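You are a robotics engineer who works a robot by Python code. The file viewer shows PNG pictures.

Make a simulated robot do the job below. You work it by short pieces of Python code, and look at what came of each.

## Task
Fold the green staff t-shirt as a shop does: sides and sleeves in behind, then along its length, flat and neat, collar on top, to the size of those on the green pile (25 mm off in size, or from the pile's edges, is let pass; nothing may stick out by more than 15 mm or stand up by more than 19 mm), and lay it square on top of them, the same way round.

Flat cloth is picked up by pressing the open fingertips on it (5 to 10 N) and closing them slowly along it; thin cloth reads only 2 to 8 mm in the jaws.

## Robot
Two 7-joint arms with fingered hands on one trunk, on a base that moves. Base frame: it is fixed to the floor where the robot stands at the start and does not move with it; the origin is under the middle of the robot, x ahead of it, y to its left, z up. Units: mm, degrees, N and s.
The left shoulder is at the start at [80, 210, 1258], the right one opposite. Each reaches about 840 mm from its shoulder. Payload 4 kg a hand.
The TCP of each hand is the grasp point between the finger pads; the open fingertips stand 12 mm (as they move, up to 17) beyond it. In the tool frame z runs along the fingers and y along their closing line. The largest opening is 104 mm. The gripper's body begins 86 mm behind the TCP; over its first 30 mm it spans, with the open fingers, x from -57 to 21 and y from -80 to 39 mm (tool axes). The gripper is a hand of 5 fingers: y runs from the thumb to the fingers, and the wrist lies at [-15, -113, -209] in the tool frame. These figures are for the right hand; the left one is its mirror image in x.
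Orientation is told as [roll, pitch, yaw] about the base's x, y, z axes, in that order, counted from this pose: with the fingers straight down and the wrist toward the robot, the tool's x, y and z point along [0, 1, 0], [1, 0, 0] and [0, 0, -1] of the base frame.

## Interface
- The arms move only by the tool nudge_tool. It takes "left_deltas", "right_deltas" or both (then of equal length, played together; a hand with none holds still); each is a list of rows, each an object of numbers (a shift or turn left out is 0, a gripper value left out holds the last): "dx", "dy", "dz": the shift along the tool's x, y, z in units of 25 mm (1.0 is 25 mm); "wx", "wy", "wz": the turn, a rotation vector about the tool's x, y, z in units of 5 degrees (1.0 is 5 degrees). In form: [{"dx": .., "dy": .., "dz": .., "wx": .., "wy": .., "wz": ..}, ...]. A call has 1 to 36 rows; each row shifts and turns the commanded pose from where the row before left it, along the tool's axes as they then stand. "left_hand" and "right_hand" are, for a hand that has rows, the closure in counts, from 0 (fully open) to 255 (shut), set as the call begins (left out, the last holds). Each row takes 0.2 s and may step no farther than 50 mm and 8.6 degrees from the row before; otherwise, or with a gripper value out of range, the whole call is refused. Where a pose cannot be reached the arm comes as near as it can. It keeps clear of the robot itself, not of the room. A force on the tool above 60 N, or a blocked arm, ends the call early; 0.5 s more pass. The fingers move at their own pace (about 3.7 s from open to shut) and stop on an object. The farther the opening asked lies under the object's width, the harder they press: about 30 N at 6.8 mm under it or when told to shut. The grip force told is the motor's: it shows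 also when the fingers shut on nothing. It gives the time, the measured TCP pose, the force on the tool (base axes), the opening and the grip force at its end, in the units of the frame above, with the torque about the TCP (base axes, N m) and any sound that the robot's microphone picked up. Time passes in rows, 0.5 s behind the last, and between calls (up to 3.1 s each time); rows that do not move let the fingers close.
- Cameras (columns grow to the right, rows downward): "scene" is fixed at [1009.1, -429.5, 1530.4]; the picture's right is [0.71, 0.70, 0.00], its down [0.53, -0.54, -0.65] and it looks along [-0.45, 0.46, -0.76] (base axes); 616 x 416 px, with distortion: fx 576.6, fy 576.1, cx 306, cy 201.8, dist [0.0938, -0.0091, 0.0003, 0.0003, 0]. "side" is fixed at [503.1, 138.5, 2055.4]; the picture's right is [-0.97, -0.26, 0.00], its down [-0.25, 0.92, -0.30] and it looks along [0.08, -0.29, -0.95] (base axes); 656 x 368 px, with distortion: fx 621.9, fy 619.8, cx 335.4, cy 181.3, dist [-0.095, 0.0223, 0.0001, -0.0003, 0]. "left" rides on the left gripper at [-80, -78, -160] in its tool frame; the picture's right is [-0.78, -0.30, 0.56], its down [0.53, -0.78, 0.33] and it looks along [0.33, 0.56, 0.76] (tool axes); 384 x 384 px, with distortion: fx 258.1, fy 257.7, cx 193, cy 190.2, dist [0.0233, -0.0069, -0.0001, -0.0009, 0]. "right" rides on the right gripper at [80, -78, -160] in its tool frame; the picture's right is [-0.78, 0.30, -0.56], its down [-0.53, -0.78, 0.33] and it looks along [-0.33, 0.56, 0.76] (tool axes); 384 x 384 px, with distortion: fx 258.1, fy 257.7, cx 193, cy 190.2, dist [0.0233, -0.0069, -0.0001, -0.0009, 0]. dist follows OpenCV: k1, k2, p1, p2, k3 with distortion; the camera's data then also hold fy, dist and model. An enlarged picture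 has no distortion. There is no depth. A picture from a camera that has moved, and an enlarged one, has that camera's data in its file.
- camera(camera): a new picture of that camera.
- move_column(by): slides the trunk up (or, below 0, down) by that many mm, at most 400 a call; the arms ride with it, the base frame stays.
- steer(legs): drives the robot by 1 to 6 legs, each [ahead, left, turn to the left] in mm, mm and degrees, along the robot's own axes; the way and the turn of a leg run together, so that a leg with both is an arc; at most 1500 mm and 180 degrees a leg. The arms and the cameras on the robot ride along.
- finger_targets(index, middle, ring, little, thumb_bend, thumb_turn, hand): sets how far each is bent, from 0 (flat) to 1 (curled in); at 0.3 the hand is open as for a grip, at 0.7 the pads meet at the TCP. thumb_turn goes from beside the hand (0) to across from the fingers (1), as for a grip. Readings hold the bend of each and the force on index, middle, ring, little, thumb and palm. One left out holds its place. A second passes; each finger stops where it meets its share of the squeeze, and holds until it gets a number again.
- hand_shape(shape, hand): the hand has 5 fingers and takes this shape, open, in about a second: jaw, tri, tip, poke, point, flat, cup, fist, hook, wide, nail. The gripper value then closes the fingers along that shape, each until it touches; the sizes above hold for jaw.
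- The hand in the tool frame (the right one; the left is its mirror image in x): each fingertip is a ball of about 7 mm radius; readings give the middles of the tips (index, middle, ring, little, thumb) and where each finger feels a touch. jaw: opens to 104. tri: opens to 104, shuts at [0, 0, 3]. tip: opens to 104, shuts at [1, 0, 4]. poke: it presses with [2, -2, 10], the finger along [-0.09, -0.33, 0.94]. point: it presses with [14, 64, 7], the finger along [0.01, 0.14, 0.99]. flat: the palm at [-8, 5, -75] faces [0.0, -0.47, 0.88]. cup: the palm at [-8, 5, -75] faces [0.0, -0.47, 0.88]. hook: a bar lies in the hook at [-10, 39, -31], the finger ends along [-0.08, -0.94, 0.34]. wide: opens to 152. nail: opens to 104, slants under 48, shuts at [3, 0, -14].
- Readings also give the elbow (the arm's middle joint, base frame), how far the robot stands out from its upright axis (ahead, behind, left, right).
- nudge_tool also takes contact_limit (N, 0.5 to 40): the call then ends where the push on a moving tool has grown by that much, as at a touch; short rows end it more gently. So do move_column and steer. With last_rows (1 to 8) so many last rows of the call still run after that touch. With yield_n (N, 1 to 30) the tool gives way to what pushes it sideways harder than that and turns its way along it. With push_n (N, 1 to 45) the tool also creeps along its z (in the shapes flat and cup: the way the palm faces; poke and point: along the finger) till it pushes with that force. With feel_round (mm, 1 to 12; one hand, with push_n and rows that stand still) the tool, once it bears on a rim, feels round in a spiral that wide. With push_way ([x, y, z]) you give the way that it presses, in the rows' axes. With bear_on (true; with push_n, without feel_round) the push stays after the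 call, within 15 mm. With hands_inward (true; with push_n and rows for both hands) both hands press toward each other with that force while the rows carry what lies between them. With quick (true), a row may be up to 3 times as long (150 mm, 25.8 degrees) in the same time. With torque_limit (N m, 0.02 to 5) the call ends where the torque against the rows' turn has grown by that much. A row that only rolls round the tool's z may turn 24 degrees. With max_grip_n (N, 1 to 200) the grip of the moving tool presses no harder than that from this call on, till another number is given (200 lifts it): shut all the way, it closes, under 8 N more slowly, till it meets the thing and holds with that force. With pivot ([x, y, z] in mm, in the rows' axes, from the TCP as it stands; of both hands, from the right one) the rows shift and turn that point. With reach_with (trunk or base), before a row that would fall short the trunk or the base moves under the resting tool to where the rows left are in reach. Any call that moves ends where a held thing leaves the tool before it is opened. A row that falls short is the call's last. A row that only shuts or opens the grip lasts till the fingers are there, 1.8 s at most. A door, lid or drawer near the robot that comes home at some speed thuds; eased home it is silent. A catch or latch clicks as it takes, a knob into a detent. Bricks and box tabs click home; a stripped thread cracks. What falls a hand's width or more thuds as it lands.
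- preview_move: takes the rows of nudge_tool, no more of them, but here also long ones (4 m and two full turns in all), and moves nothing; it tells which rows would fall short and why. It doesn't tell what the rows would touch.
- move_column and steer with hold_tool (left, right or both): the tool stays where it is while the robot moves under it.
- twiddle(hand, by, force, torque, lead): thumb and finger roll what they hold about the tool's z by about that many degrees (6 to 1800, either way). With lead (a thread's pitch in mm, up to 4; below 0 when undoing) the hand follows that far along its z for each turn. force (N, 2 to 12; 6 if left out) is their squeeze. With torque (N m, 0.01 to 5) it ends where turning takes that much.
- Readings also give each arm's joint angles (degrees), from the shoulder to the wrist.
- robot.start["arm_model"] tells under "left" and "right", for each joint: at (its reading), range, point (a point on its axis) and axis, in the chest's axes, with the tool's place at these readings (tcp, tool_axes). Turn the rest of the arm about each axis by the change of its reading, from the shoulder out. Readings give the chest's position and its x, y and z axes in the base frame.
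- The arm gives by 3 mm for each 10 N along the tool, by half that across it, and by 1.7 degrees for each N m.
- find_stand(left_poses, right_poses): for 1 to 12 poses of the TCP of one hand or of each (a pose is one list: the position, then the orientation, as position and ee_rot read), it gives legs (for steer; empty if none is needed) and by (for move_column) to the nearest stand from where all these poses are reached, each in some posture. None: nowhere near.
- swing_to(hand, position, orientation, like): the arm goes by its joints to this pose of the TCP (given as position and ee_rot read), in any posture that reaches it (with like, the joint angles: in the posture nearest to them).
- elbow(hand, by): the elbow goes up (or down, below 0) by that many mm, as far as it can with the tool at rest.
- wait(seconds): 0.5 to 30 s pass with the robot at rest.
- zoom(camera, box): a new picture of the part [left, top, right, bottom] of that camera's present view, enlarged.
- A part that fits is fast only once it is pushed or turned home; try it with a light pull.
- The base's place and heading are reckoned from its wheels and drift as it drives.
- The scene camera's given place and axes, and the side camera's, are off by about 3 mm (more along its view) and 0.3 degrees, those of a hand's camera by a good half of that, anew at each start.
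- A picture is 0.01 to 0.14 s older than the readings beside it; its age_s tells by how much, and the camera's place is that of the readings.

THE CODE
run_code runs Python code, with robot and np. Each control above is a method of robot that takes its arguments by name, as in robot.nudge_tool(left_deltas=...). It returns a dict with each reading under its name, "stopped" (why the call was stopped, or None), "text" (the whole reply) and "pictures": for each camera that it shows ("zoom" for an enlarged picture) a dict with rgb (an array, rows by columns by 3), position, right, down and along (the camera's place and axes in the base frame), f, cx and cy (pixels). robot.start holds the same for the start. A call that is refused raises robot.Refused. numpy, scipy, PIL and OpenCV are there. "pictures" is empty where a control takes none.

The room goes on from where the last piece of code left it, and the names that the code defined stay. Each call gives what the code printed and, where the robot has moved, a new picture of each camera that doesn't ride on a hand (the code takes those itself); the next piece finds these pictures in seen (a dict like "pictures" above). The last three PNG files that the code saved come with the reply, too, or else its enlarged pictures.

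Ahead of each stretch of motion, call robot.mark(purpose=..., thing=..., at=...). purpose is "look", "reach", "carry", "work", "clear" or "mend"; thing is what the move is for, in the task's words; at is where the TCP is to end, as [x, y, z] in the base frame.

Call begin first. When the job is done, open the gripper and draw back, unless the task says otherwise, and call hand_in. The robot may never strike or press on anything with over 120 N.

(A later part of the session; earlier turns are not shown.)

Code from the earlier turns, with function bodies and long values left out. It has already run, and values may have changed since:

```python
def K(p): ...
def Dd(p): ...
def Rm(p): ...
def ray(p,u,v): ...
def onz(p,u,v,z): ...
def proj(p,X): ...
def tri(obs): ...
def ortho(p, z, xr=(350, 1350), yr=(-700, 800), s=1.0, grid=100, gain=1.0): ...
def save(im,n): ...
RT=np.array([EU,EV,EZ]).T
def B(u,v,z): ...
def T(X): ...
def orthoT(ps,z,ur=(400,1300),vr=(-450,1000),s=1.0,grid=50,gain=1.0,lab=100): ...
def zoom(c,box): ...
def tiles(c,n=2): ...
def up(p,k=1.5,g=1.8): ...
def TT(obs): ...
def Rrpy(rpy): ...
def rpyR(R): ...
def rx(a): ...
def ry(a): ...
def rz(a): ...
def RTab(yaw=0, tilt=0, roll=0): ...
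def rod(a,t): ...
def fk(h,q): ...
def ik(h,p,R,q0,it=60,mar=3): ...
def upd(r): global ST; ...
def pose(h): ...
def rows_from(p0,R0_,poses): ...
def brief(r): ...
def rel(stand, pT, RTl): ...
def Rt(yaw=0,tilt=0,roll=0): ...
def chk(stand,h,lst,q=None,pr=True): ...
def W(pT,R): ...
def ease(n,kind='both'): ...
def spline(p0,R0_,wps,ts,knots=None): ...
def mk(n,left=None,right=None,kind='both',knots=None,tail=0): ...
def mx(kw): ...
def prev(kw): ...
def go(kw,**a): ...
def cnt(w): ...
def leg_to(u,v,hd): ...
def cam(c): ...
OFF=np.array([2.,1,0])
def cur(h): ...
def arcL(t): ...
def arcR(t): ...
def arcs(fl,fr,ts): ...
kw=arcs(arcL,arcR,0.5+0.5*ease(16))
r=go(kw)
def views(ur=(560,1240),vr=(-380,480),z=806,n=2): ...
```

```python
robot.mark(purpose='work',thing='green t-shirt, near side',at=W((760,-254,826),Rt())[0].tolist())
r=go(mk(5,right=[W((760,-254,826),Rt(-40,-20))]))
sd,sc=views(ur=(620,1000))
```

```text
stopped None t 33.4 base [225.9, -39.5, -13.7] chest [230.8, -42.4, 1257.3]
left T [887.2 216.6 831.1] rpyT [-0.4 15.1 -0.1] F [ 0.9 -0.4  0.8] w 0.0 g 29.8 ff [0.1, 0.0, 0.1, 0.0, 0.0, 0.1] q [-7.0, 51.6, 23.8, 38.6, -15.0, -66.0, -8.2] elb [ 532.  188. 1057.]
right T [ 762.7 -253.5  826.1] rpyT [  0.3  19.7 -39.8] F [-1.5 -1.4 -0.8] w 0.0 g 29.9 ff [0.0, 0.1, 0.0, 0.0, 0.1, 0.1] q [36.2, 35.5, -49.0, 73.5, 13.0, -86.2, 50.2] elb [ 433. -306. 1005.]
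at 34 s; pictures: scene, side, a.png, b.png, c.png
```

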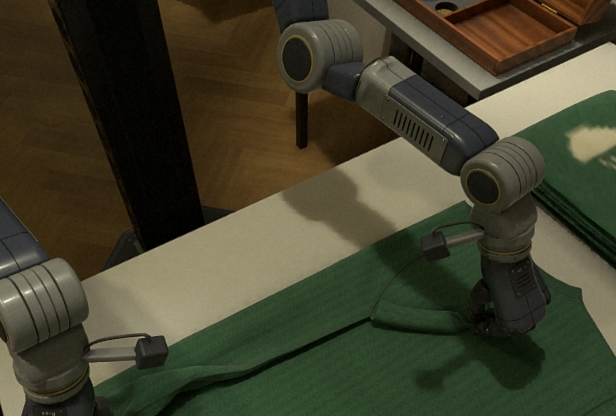

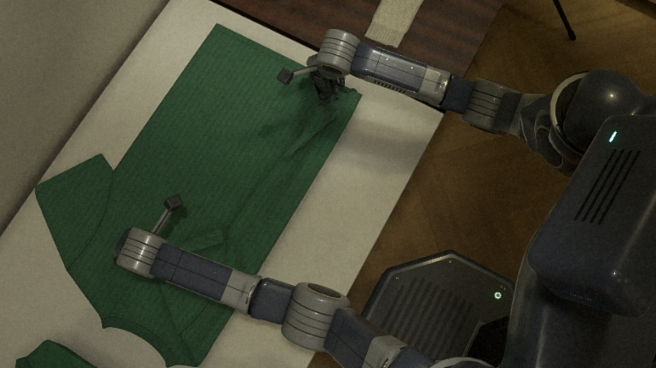

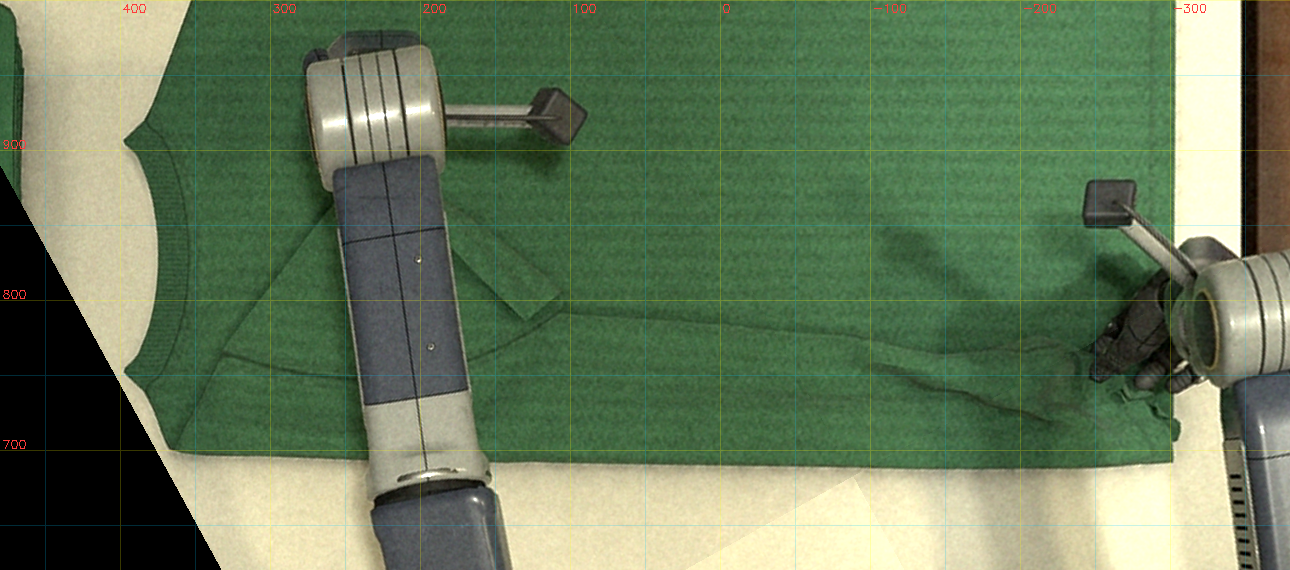

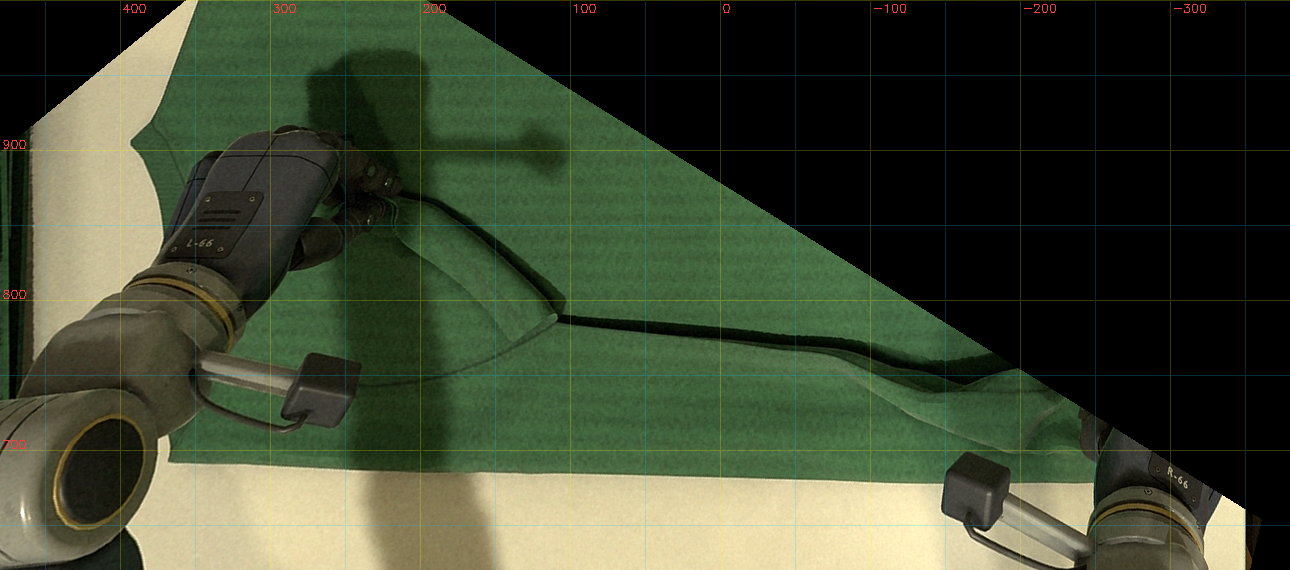

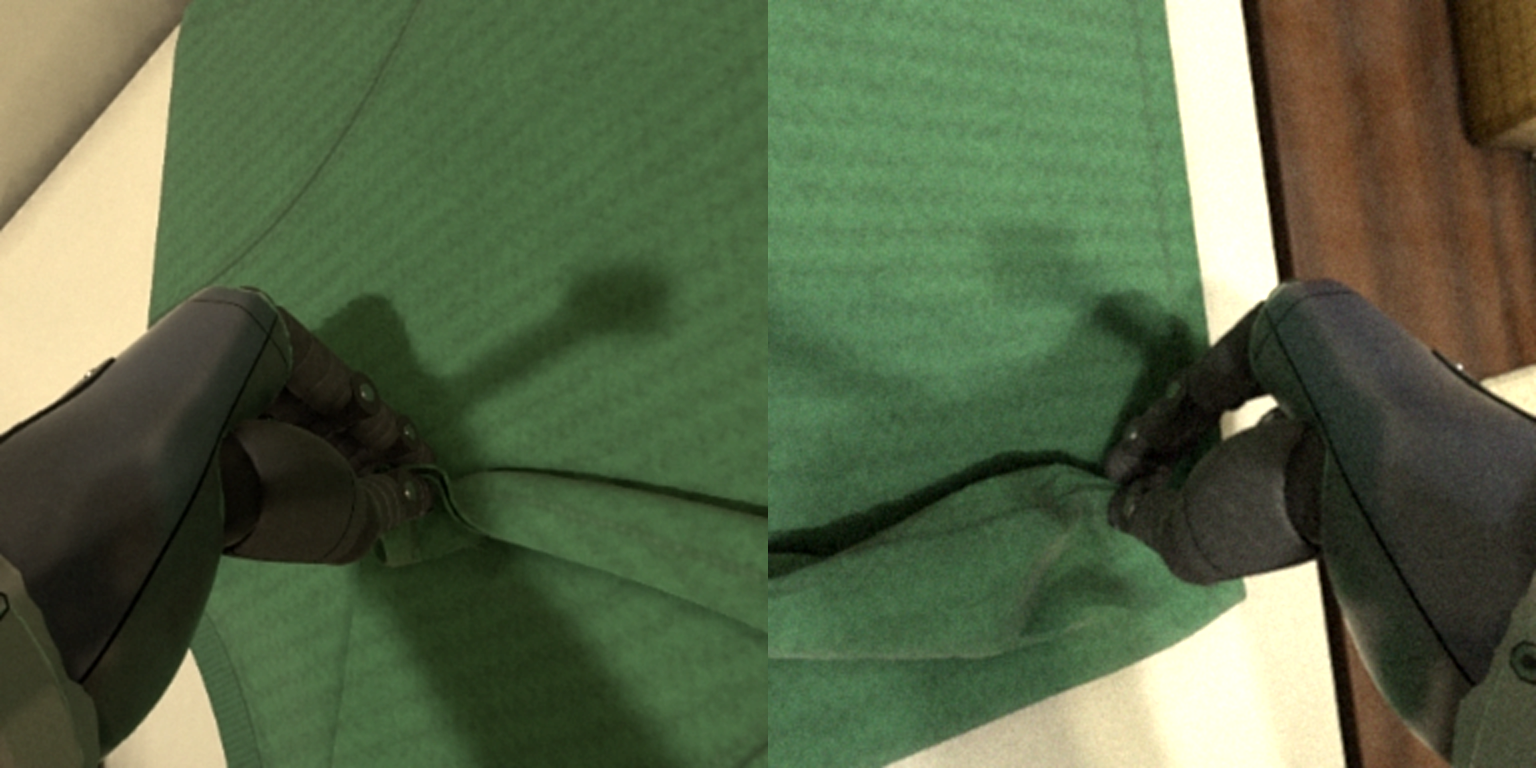

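```python
robot.mark(purpose='clear',thing='green t-shirt, near side',at=W((950,210,900),Rt())[0].tolist())
kn=np.array([0,8,13,19])/19
kw=mk(19,left=[W((907,217,829),Rt(0,-12)),W((940,214,826),Rt(0,-5)),W((950,210,900),Rt(0,0))],
      right=[W((777,-268,824),Rt(-40,-13)),W((812,-292,823),Rt(-40,-7)),W((835,-285,900),Rt(-40,0))],kind='lin',knots=kn)
prev(kw)
r=go(kw,left_hand=cnt(45),right_hand=cnt(50))
sd,sc=views(ur=(620,1000))
```

```text
left_deltas 19 max mm 19.0 max deg 1.4
right_deltas 19 max mm 19.8 max deg 1.2
every row is in reach
left fingertips at the last pose, as now bent (base frame): [[978.0, -26.0, 895.0], [978.0, -7.0, 896.0], [981.0, 8.0, 900.0], [986.0, 22.0, 912.0], [968.0, -17.0, 896.0]]
right fingertips at the last pose, as now bent (base frame): [[752.0, -470.0, 896.0], [744.0, -480.0, 896.0], [724.0, -489.0, 900.0], [713.0, -500.0, 912.0], [739.0, -464.0, 897.0]]
stopped None t 37.9 base [225.9, -39.5, -13.7] chest [231.1, -42.5, 1258.3]
left T [951.5 210.8 899.1] rpyT [ 0.3  0.1 -0. ] F [0.2 0.  0.2] w 44.5 g 0.1 ff [0.0, 0.1, 0.0, 0.0, 0.0, 0.0] q [-8.9, 54.6, 24.9, 42.5, -14.9, -57.5, -9.1] elb [ 540.  179. 1070.]
right T [ 836.9 -284.3  899.9] rpyT [ -0.2   0.4 -40.2] F [-0.1 -0.8  0.9] w 50.5 g 0.2 ff [0.1, 0.1, 0.1, 0.1, 0.0, 0.0] q [33.0, 42.7, -50.4, 74.5, 2.0, -81.8, 55.5] elb [ 464. -316. 1029.]
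at 38 s; pictures: scene, side, a.png, b.png, c.png
```

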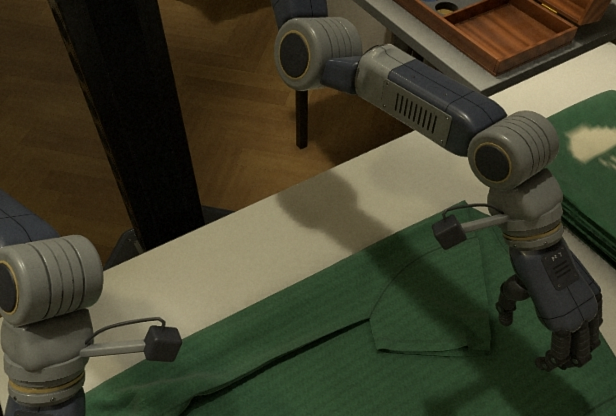

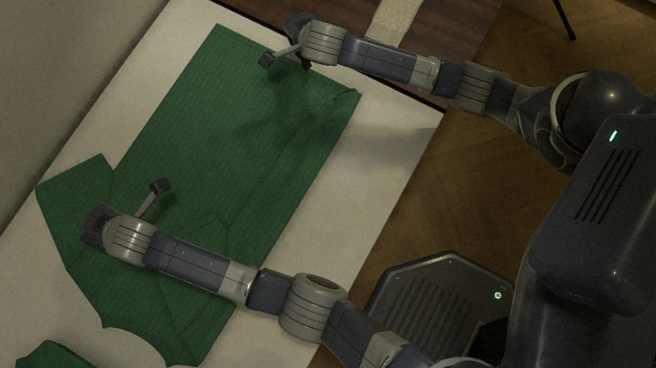

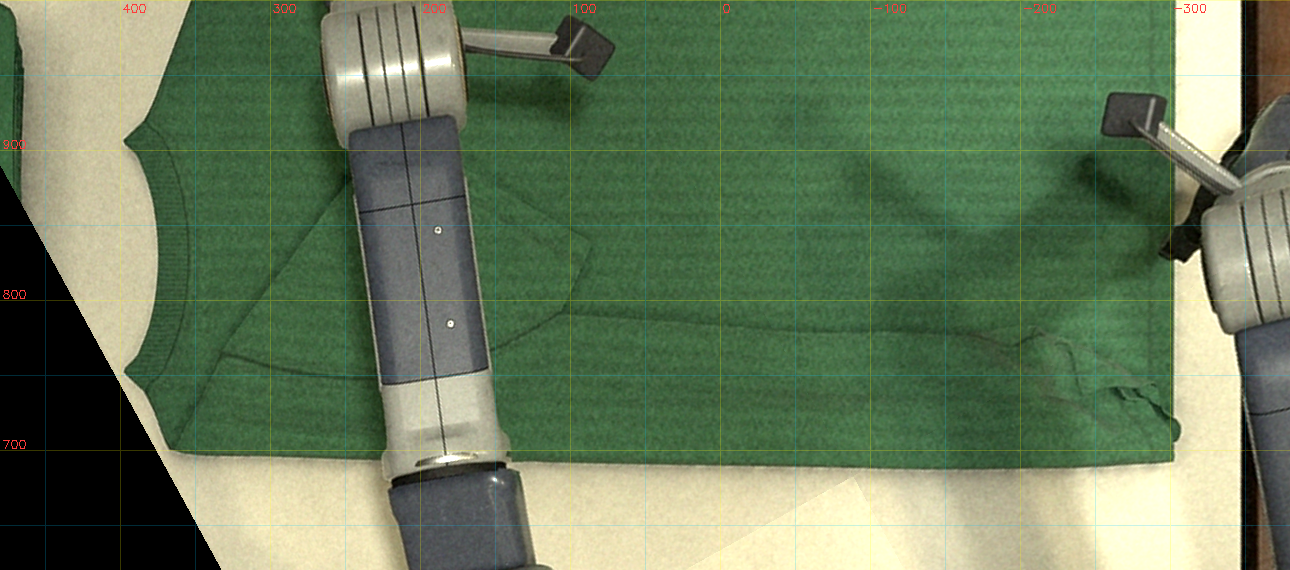

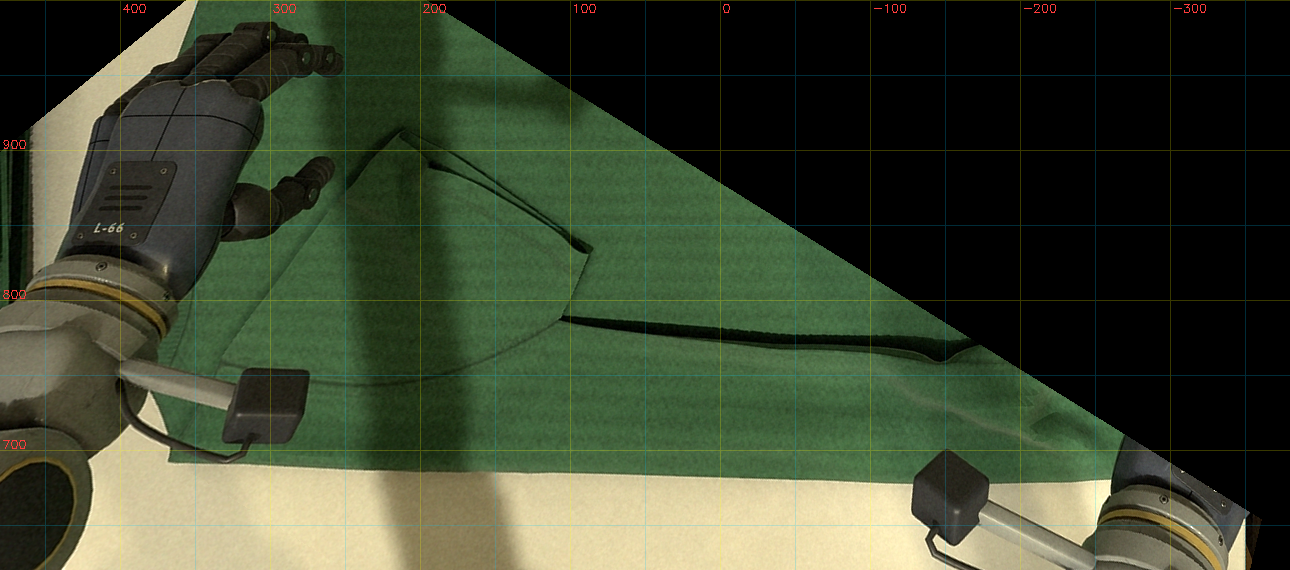

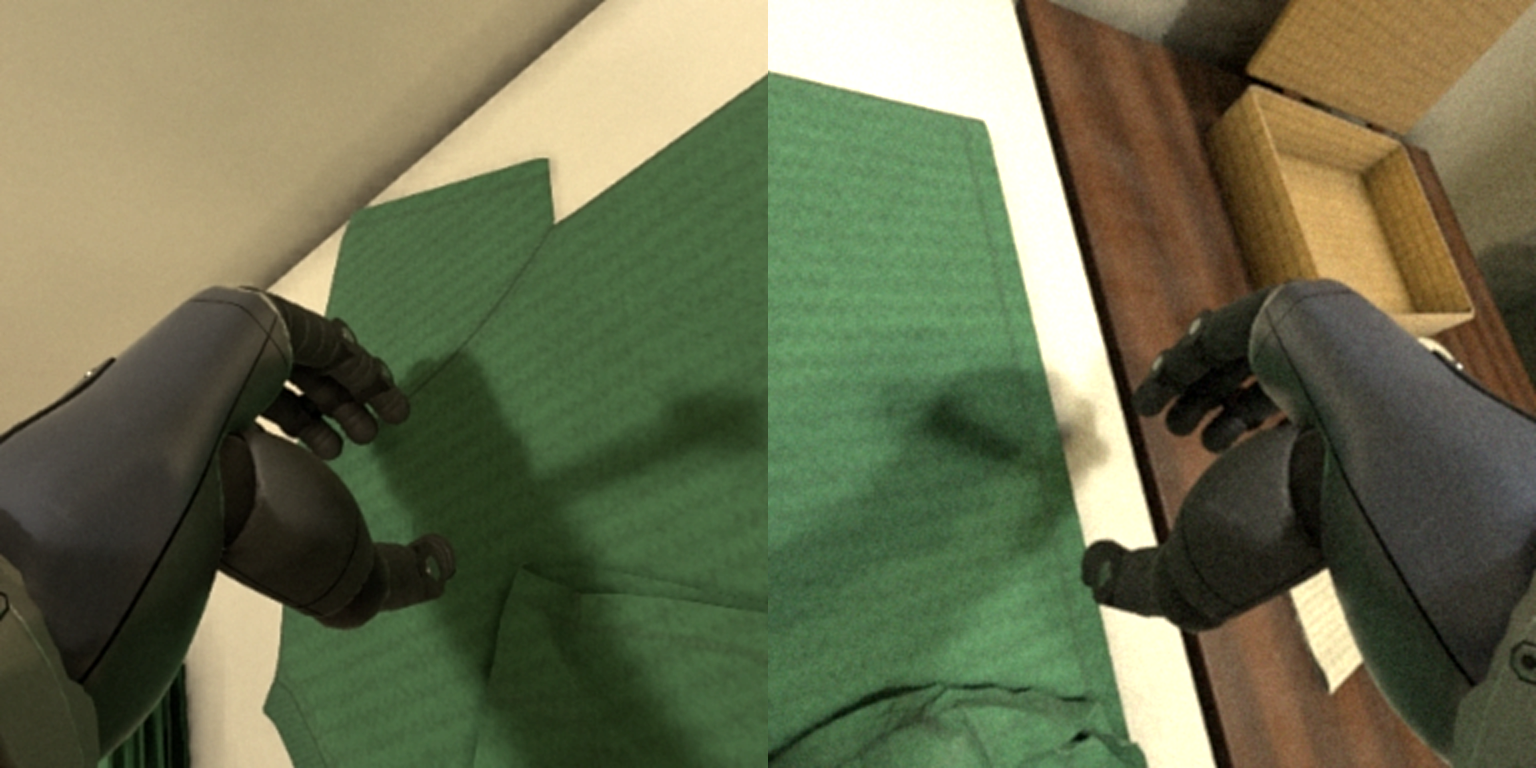

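```python
za1=zoom('side',[280,70,390,170]); zb1=zoom('right',[0,290,200,384]); zc1=zoom('scene',[70,340,250,416])
save(up(za1,2,2.8),'a.png'); save(up(zb1,2.5,1.8),'b.png'); save(up(zc1,2,2.8),'c.png')
```

```text
at 38 s; pictures: a.png, b.png, c.png
```

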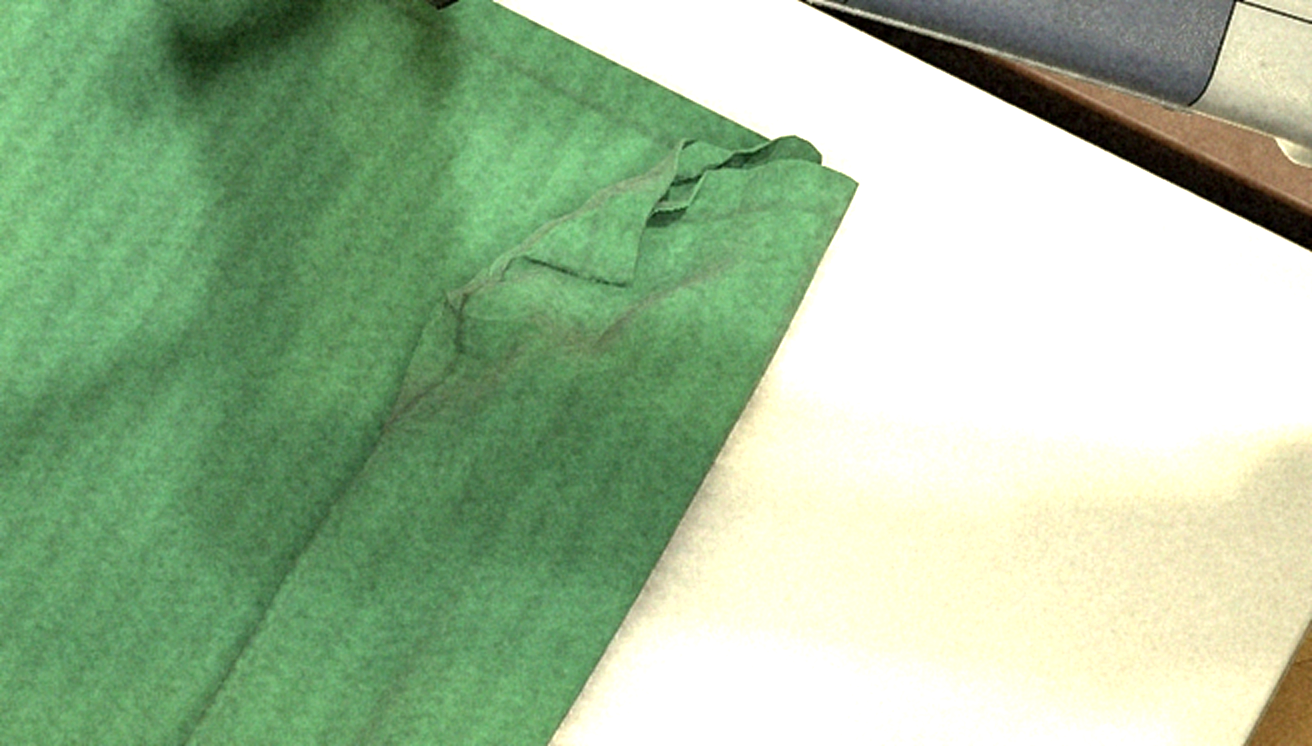

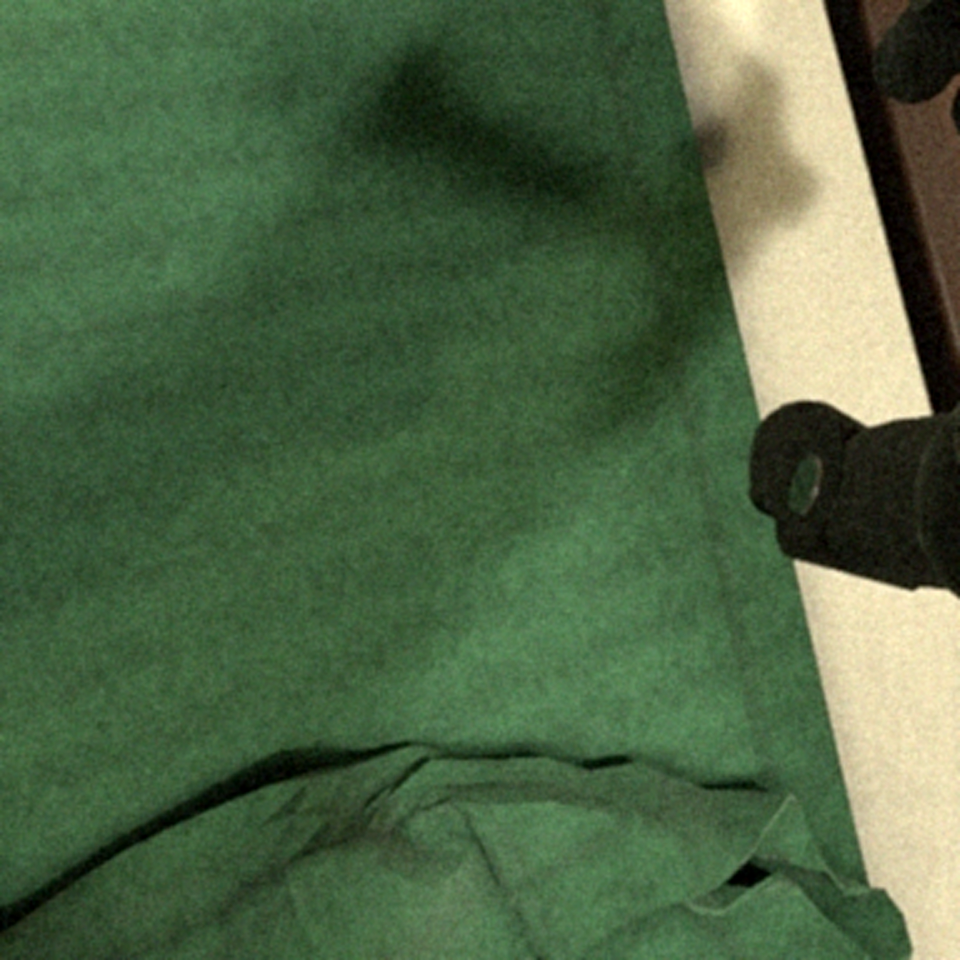

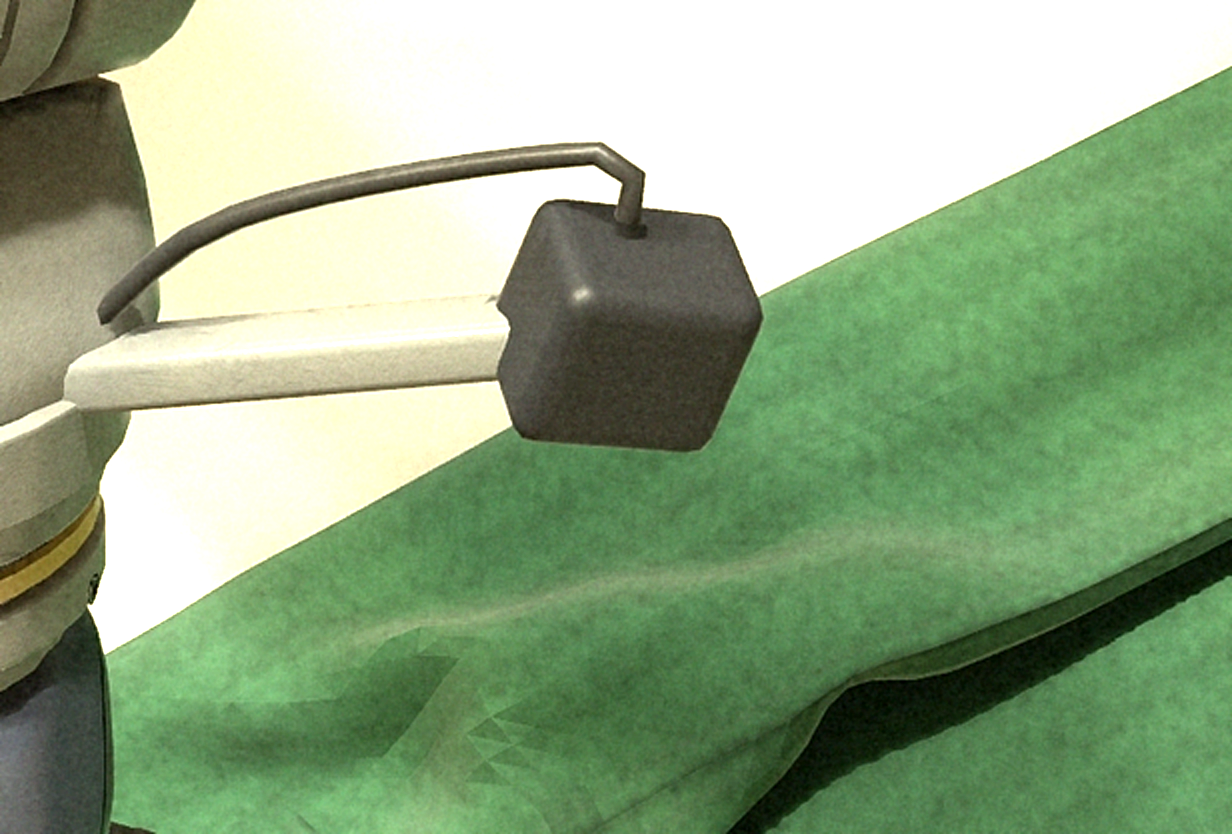

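```python
def fix(p):
    q=dict(p); q['position']=np.array(p['position'])-RT@OFF; return q
zb1f=fix(zb1)
print('peak',TT([(za1,683/2,141/2),(zb1f,790/2.5,797/2.5)]))
print('notch',TT([(za1,655/2,212/2),(zb1f,692/2.5,908/2.5)]))
print('edge start',TT([(za1,527/2,257/2),(zb1f,467/2.5,812/2.5)]))
print('knot',TT([(za1,447/2,293/2),(zb1f,415/2.5,747/2.5)]))
for z in (810,820,830): print('tip',np.round(T(onz(za1,630/2,285/2,z))))
save(orthoT([za1],818,ur=(660,840),vr=(-330,-130),s=5,gain=3,grid=20,lab=20),'a.png')
save(orthoT([zb1f],818,ur=(660,840),vr=(-330,-130),s=5,gain=2,grid=20,lab=20),'b.png')
```

```text
peak (array([ 743.1, -286.5,  812.4]), [0.4, 0.4])
notch (array([ 737.6, -260.1,  819.6]), [1.1, 1.1])
edge start (array([ 765.6, -230.6,  811.8]), [0.5, 0.5])
knot (array([ 780.2, -218.6,  806. ]), [6.7, 6.7])
tip [ 735. -239.  810.]
tip [ 733. -235.  820.]
tip [ 730. -231.  830.]
at 38 s; pictures: a.png, b.png
```

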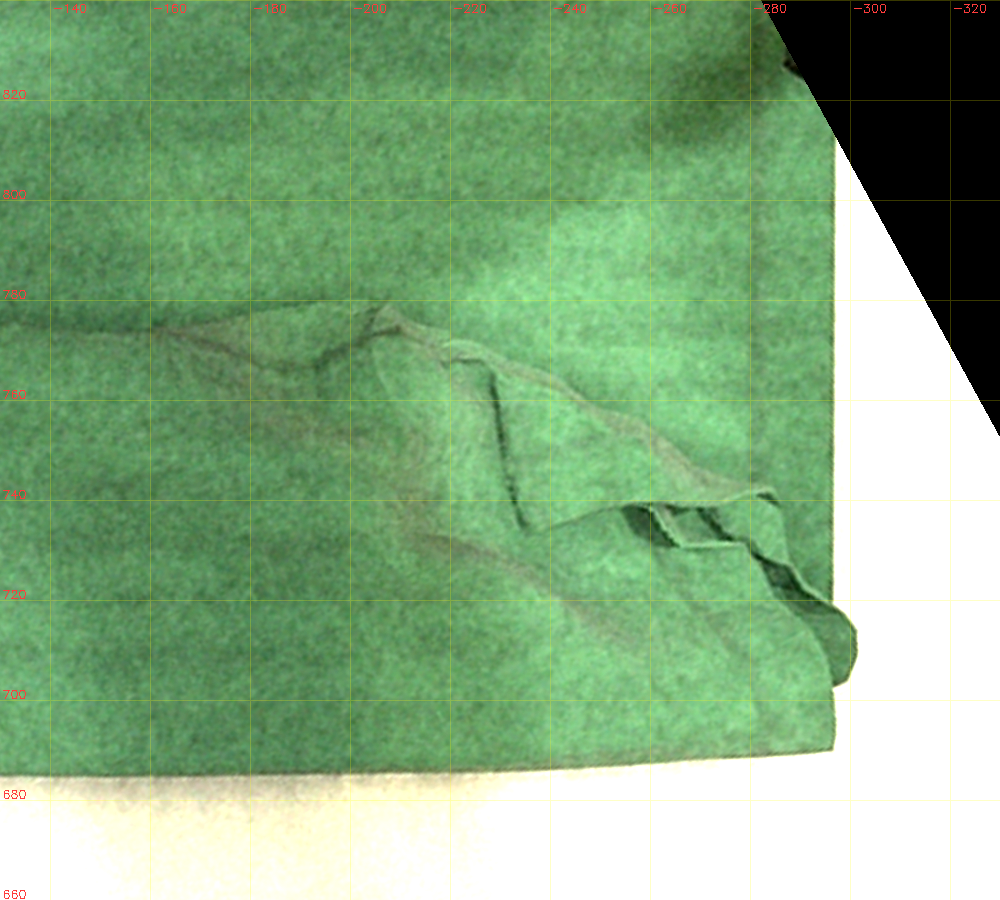

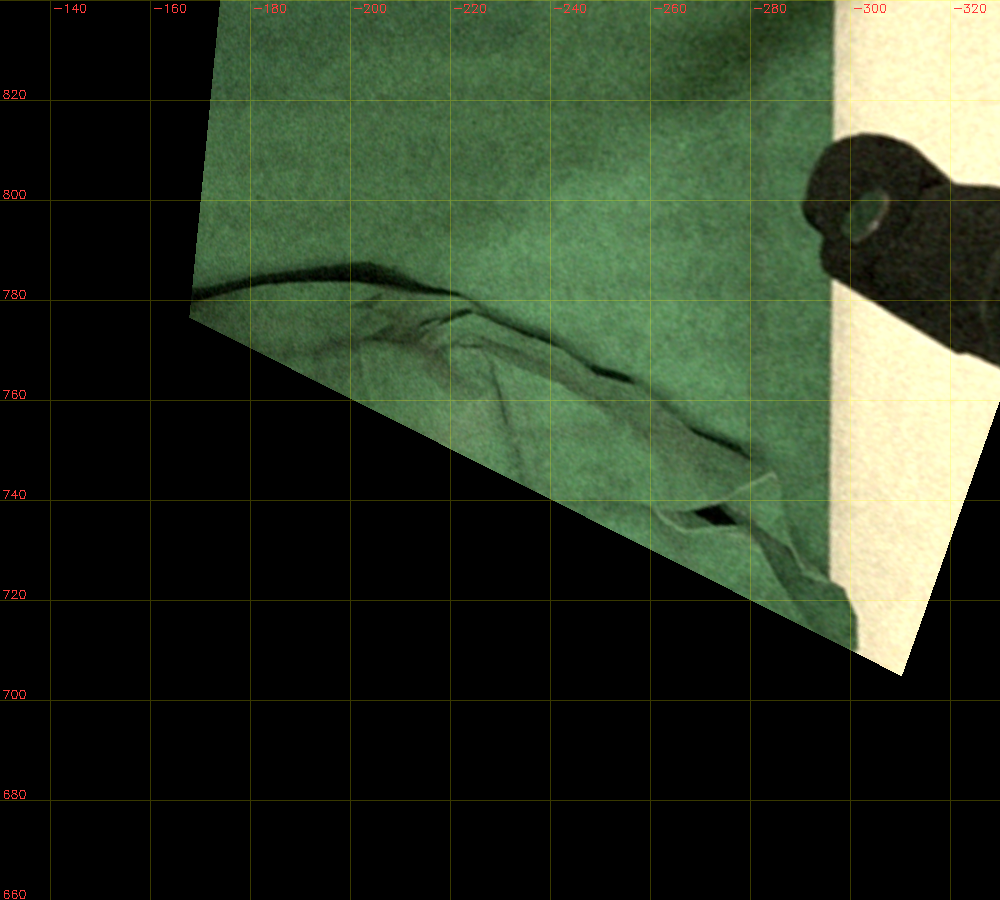

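```python
robot.mark(purpose='mend',thing='green t-shirt, doubled-back hem corner',at=W((732,-229,817),Rt())[0].tolist())
kw=mk(10,right=[W((742,-235,850),Rt(-50,1.5)),W((732,-229,835),Rt(-50,1.5)),W((732,-229,821),Rt(-50,1.5))]); prev(kw)
r=go(kw,right_hand=cnt(20))
save(up(zoom('right',[60,100,300,340]),2,1.8),'b.png')
save(up(zoom('side',[280,50,390,150]),2,2.8),'a.png')
```

```text
right_deltas 10 max mm 20.2 max deg 1.7
every row is in reach
right fingertips at the last pose, as now bent (base frame): [[680.0, -421.0, 817.0], [665.0, -429.0, 818.0], [650.0, -437.0, 821.0], [636.0, -444.0, 833.0], [645.0, -365.0, 816.0]]
stopped None t 40.4 base [226.0, -39.5, -13.7] chest [230.5, -42.1, 1257.8]
left T [951.8 211.2 899.4] rpyT [ 0.3  0.1 -0. ] F [ 0.7 -1.4  0.7] w 44.5 g 0.0 ff [0.0, 0.0, 0.1, 0.1, 0.0, 0.0] q [-8.8, 54.8, 24.9, 42.3, -14.9, -57.4, -9.1] elb [ 541.  179. 1070.]
right T [ 734.1 -228.1  820.3] rpyT [  0.2  -1.7 -50. ] F [-2.3  0.2  1.3] w 20.3 g 0.0 ff [0.0, 0.0, 0.0, 0.0, 0.0, 0.1] q [37.5, 19.5, -59.6, 87.1, -20.0, -84.5, 72.2] elb [ 372. -265.  972.]
at 40 s; pictures: scene, side, b.png, a.png
```

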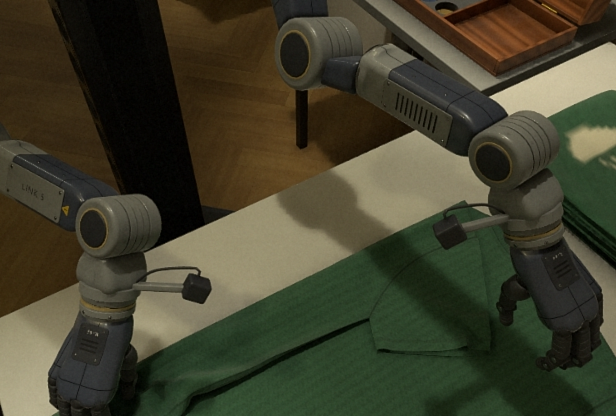

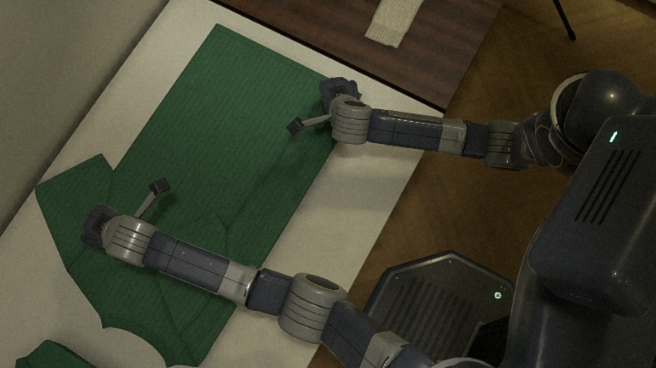

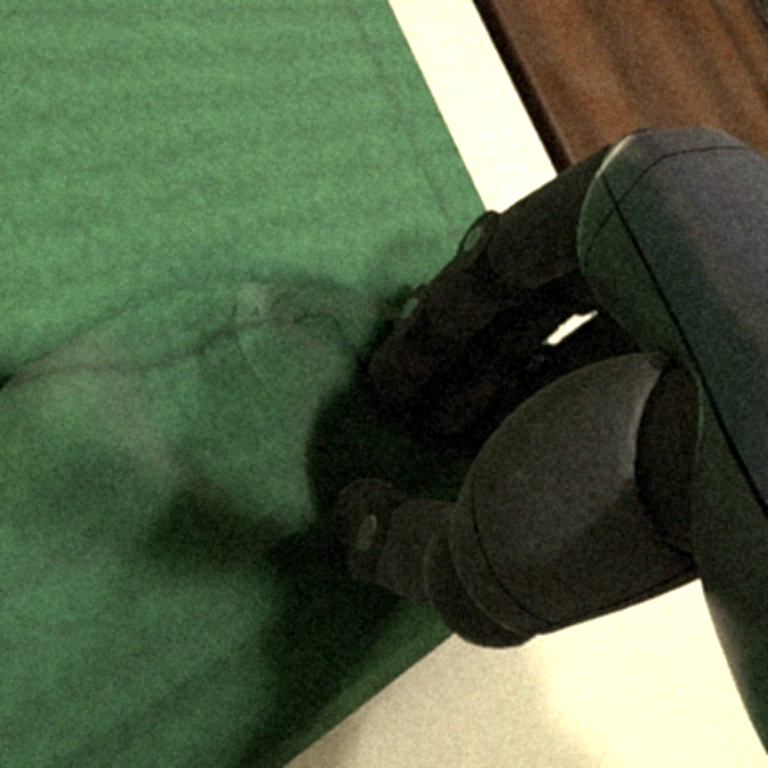

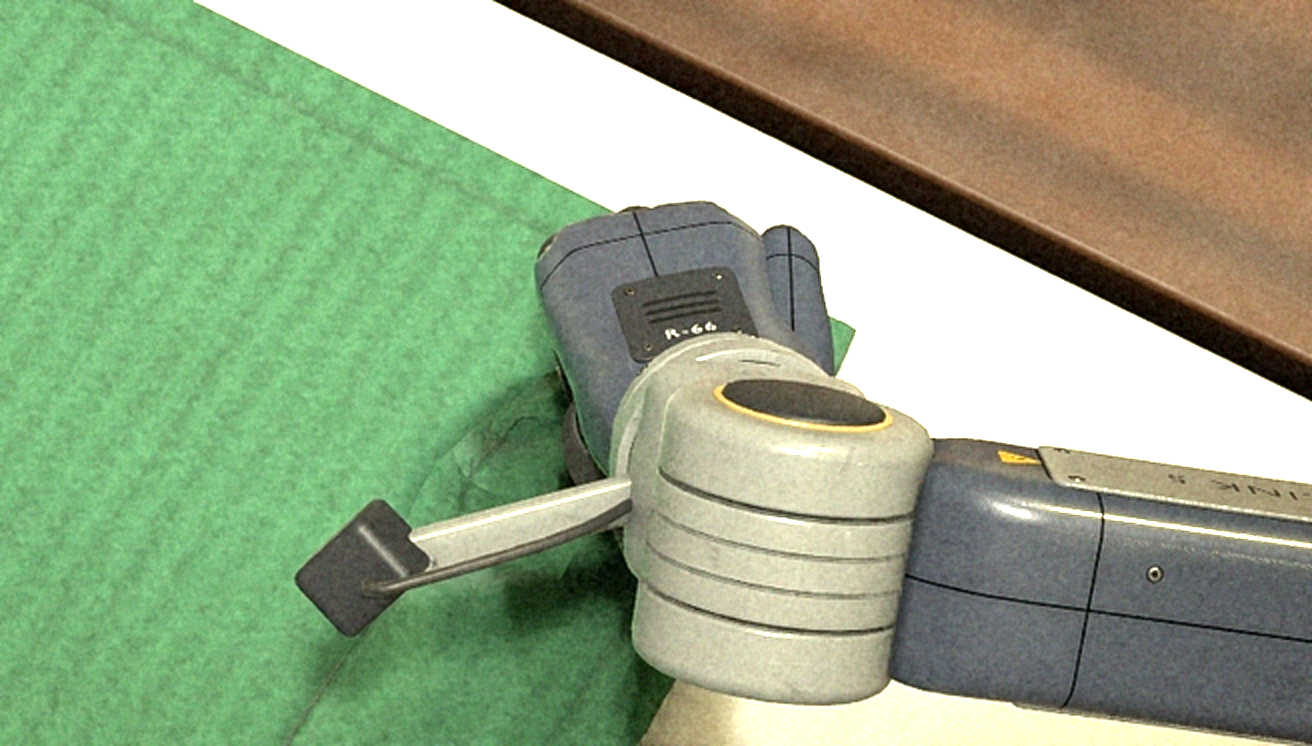

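```python
r=go(dict(right_deltas=[{} for _ in range(5)]),push_n=4)
r=go(dict(right_deltas=[{'dy':2.8/25} for _ in range(15)]+[{}]),right_hand=0,push_n=3)
save(up(zoom('right',[40,80,340,380]),2,1.8),'b.png')
```

```text
stopped None t 41.6 base [225.9, -39.5, -13.7] chest [230.3, -41.9, 1257.8]
left T [951.7 211.3 899.4] rpyT [ 0.3  0.1 -0. ] F [ 0.5 -1.4  0.6] w 44.5 g 0.0 ff [0.0, 0.1, 0.0, 0.0, 0.0, 0.0] q [-8.8, 54.8, 24.9, 42.2, -14.9, -57.4, -9.1] elb [ 541.  179. 1070.]
right T [ 734.  -228.   817.9] rpyT [  0.2  -1.7 -50. ] F [-1.6 -1.2  3.7] w 20.3 g 0.0 ff [0.0, 0.1, 0.1, 0.0, 0.0, 0.0] q [37.5, 19.4, -59.6, 86.7, -20.1, -84.1, 72.4] elb [ 371. -265.  972.]
stopped None t 45.0 base [226.0, -39.5, -13.7] chest [230.4, -41.9, 1257.8]
left T [951.7 211.3 899.4] rpyT [ 0.3  0.1 -0. ] F [ 0.8 -1.   1.3] w 44.5 g 0.1 ff [0.1, 0.1, 0.0, 0.0, 0.0, 0.0] q [-8.8, 54.8, 24.9, 42.2, -15.0, -57.4, -9.1] elb [ 541.  179. 1070.]
right T [ 761.5 -259.6  812.8] rpyT [  0.2  -1.4 -50. ] F [-2.4  1.6  4.2] w 91.4 g 0.0 ff [0.1, 0.0, 0.0, 0.0, 0.0, 0.1] q [37.4, 24.1, -56.5, 80.6, -15.9, -79.7, 70.2] elb [ 389. -278.  980.]
at 45 s; pictures: scene, side, b.png
```

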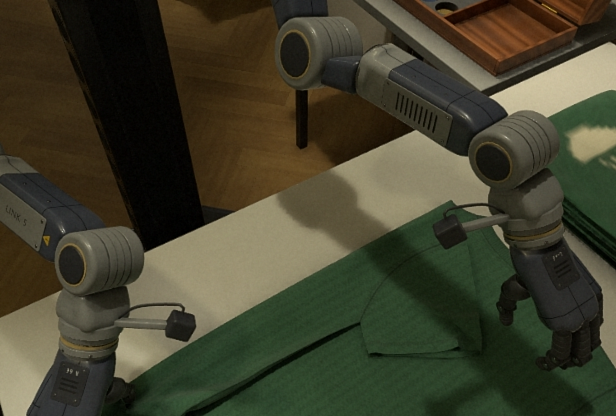

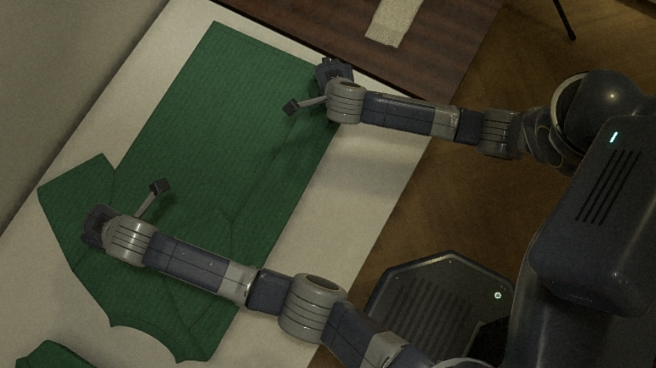

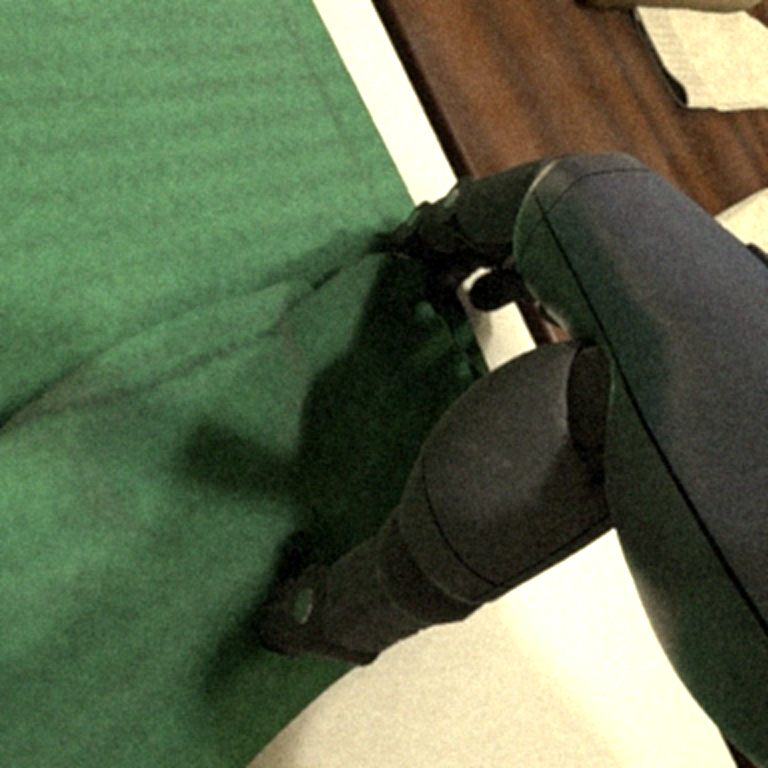

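```python
robot.mark(purpose='clear',thing='green t-shirt, near hem corner',at=W((840,-280,900),Rt())[0].tolist())
kw=mk(8,right=[W((761,-261,840),Rt(-50,1)),W((840,-280,900),Rt(-45,0))])
r=go(kw,right_hand=cnt(100))
sd,sc=views(ur=(620,1240))
save(up(zoom('side',[280,50,390,150]),2,2.8),'c.png')
```

```text
stopped None t 47.2 base [225.9, -39.5, -13.7] chest [231.1, -42.5, 1258.3]
left T [952.  211.  899.4] rpyT [ 0.3  0.1 -0. ] F [ 0.1 -0.6  0.4] w 44.5 g 0.1 ff [0.0, 0.1, 0.0, 0.0, 0.0, 0.1] q [-8.8, 54.7, 24.9, 42.5, -14.9, -57.4, -9.1] elb [ 541.  179. 1070.]
right T [ 842.3 -279.1  899.9] rpyT [  0.   -0.1 -45. ] F [-1.4 -0.3 -0.6] w 99.0 g 0.1 ff [0.0, 0.1, 0.0, 0.0, 0.1, 0.0] q [29.4, 43.5, -48.7, 72.1, -0.7, -83.8, 60.8] elb [ 474. -306. 1032.]
at 47 s; pictures: scene, side, a.png, b.png, c.png
```

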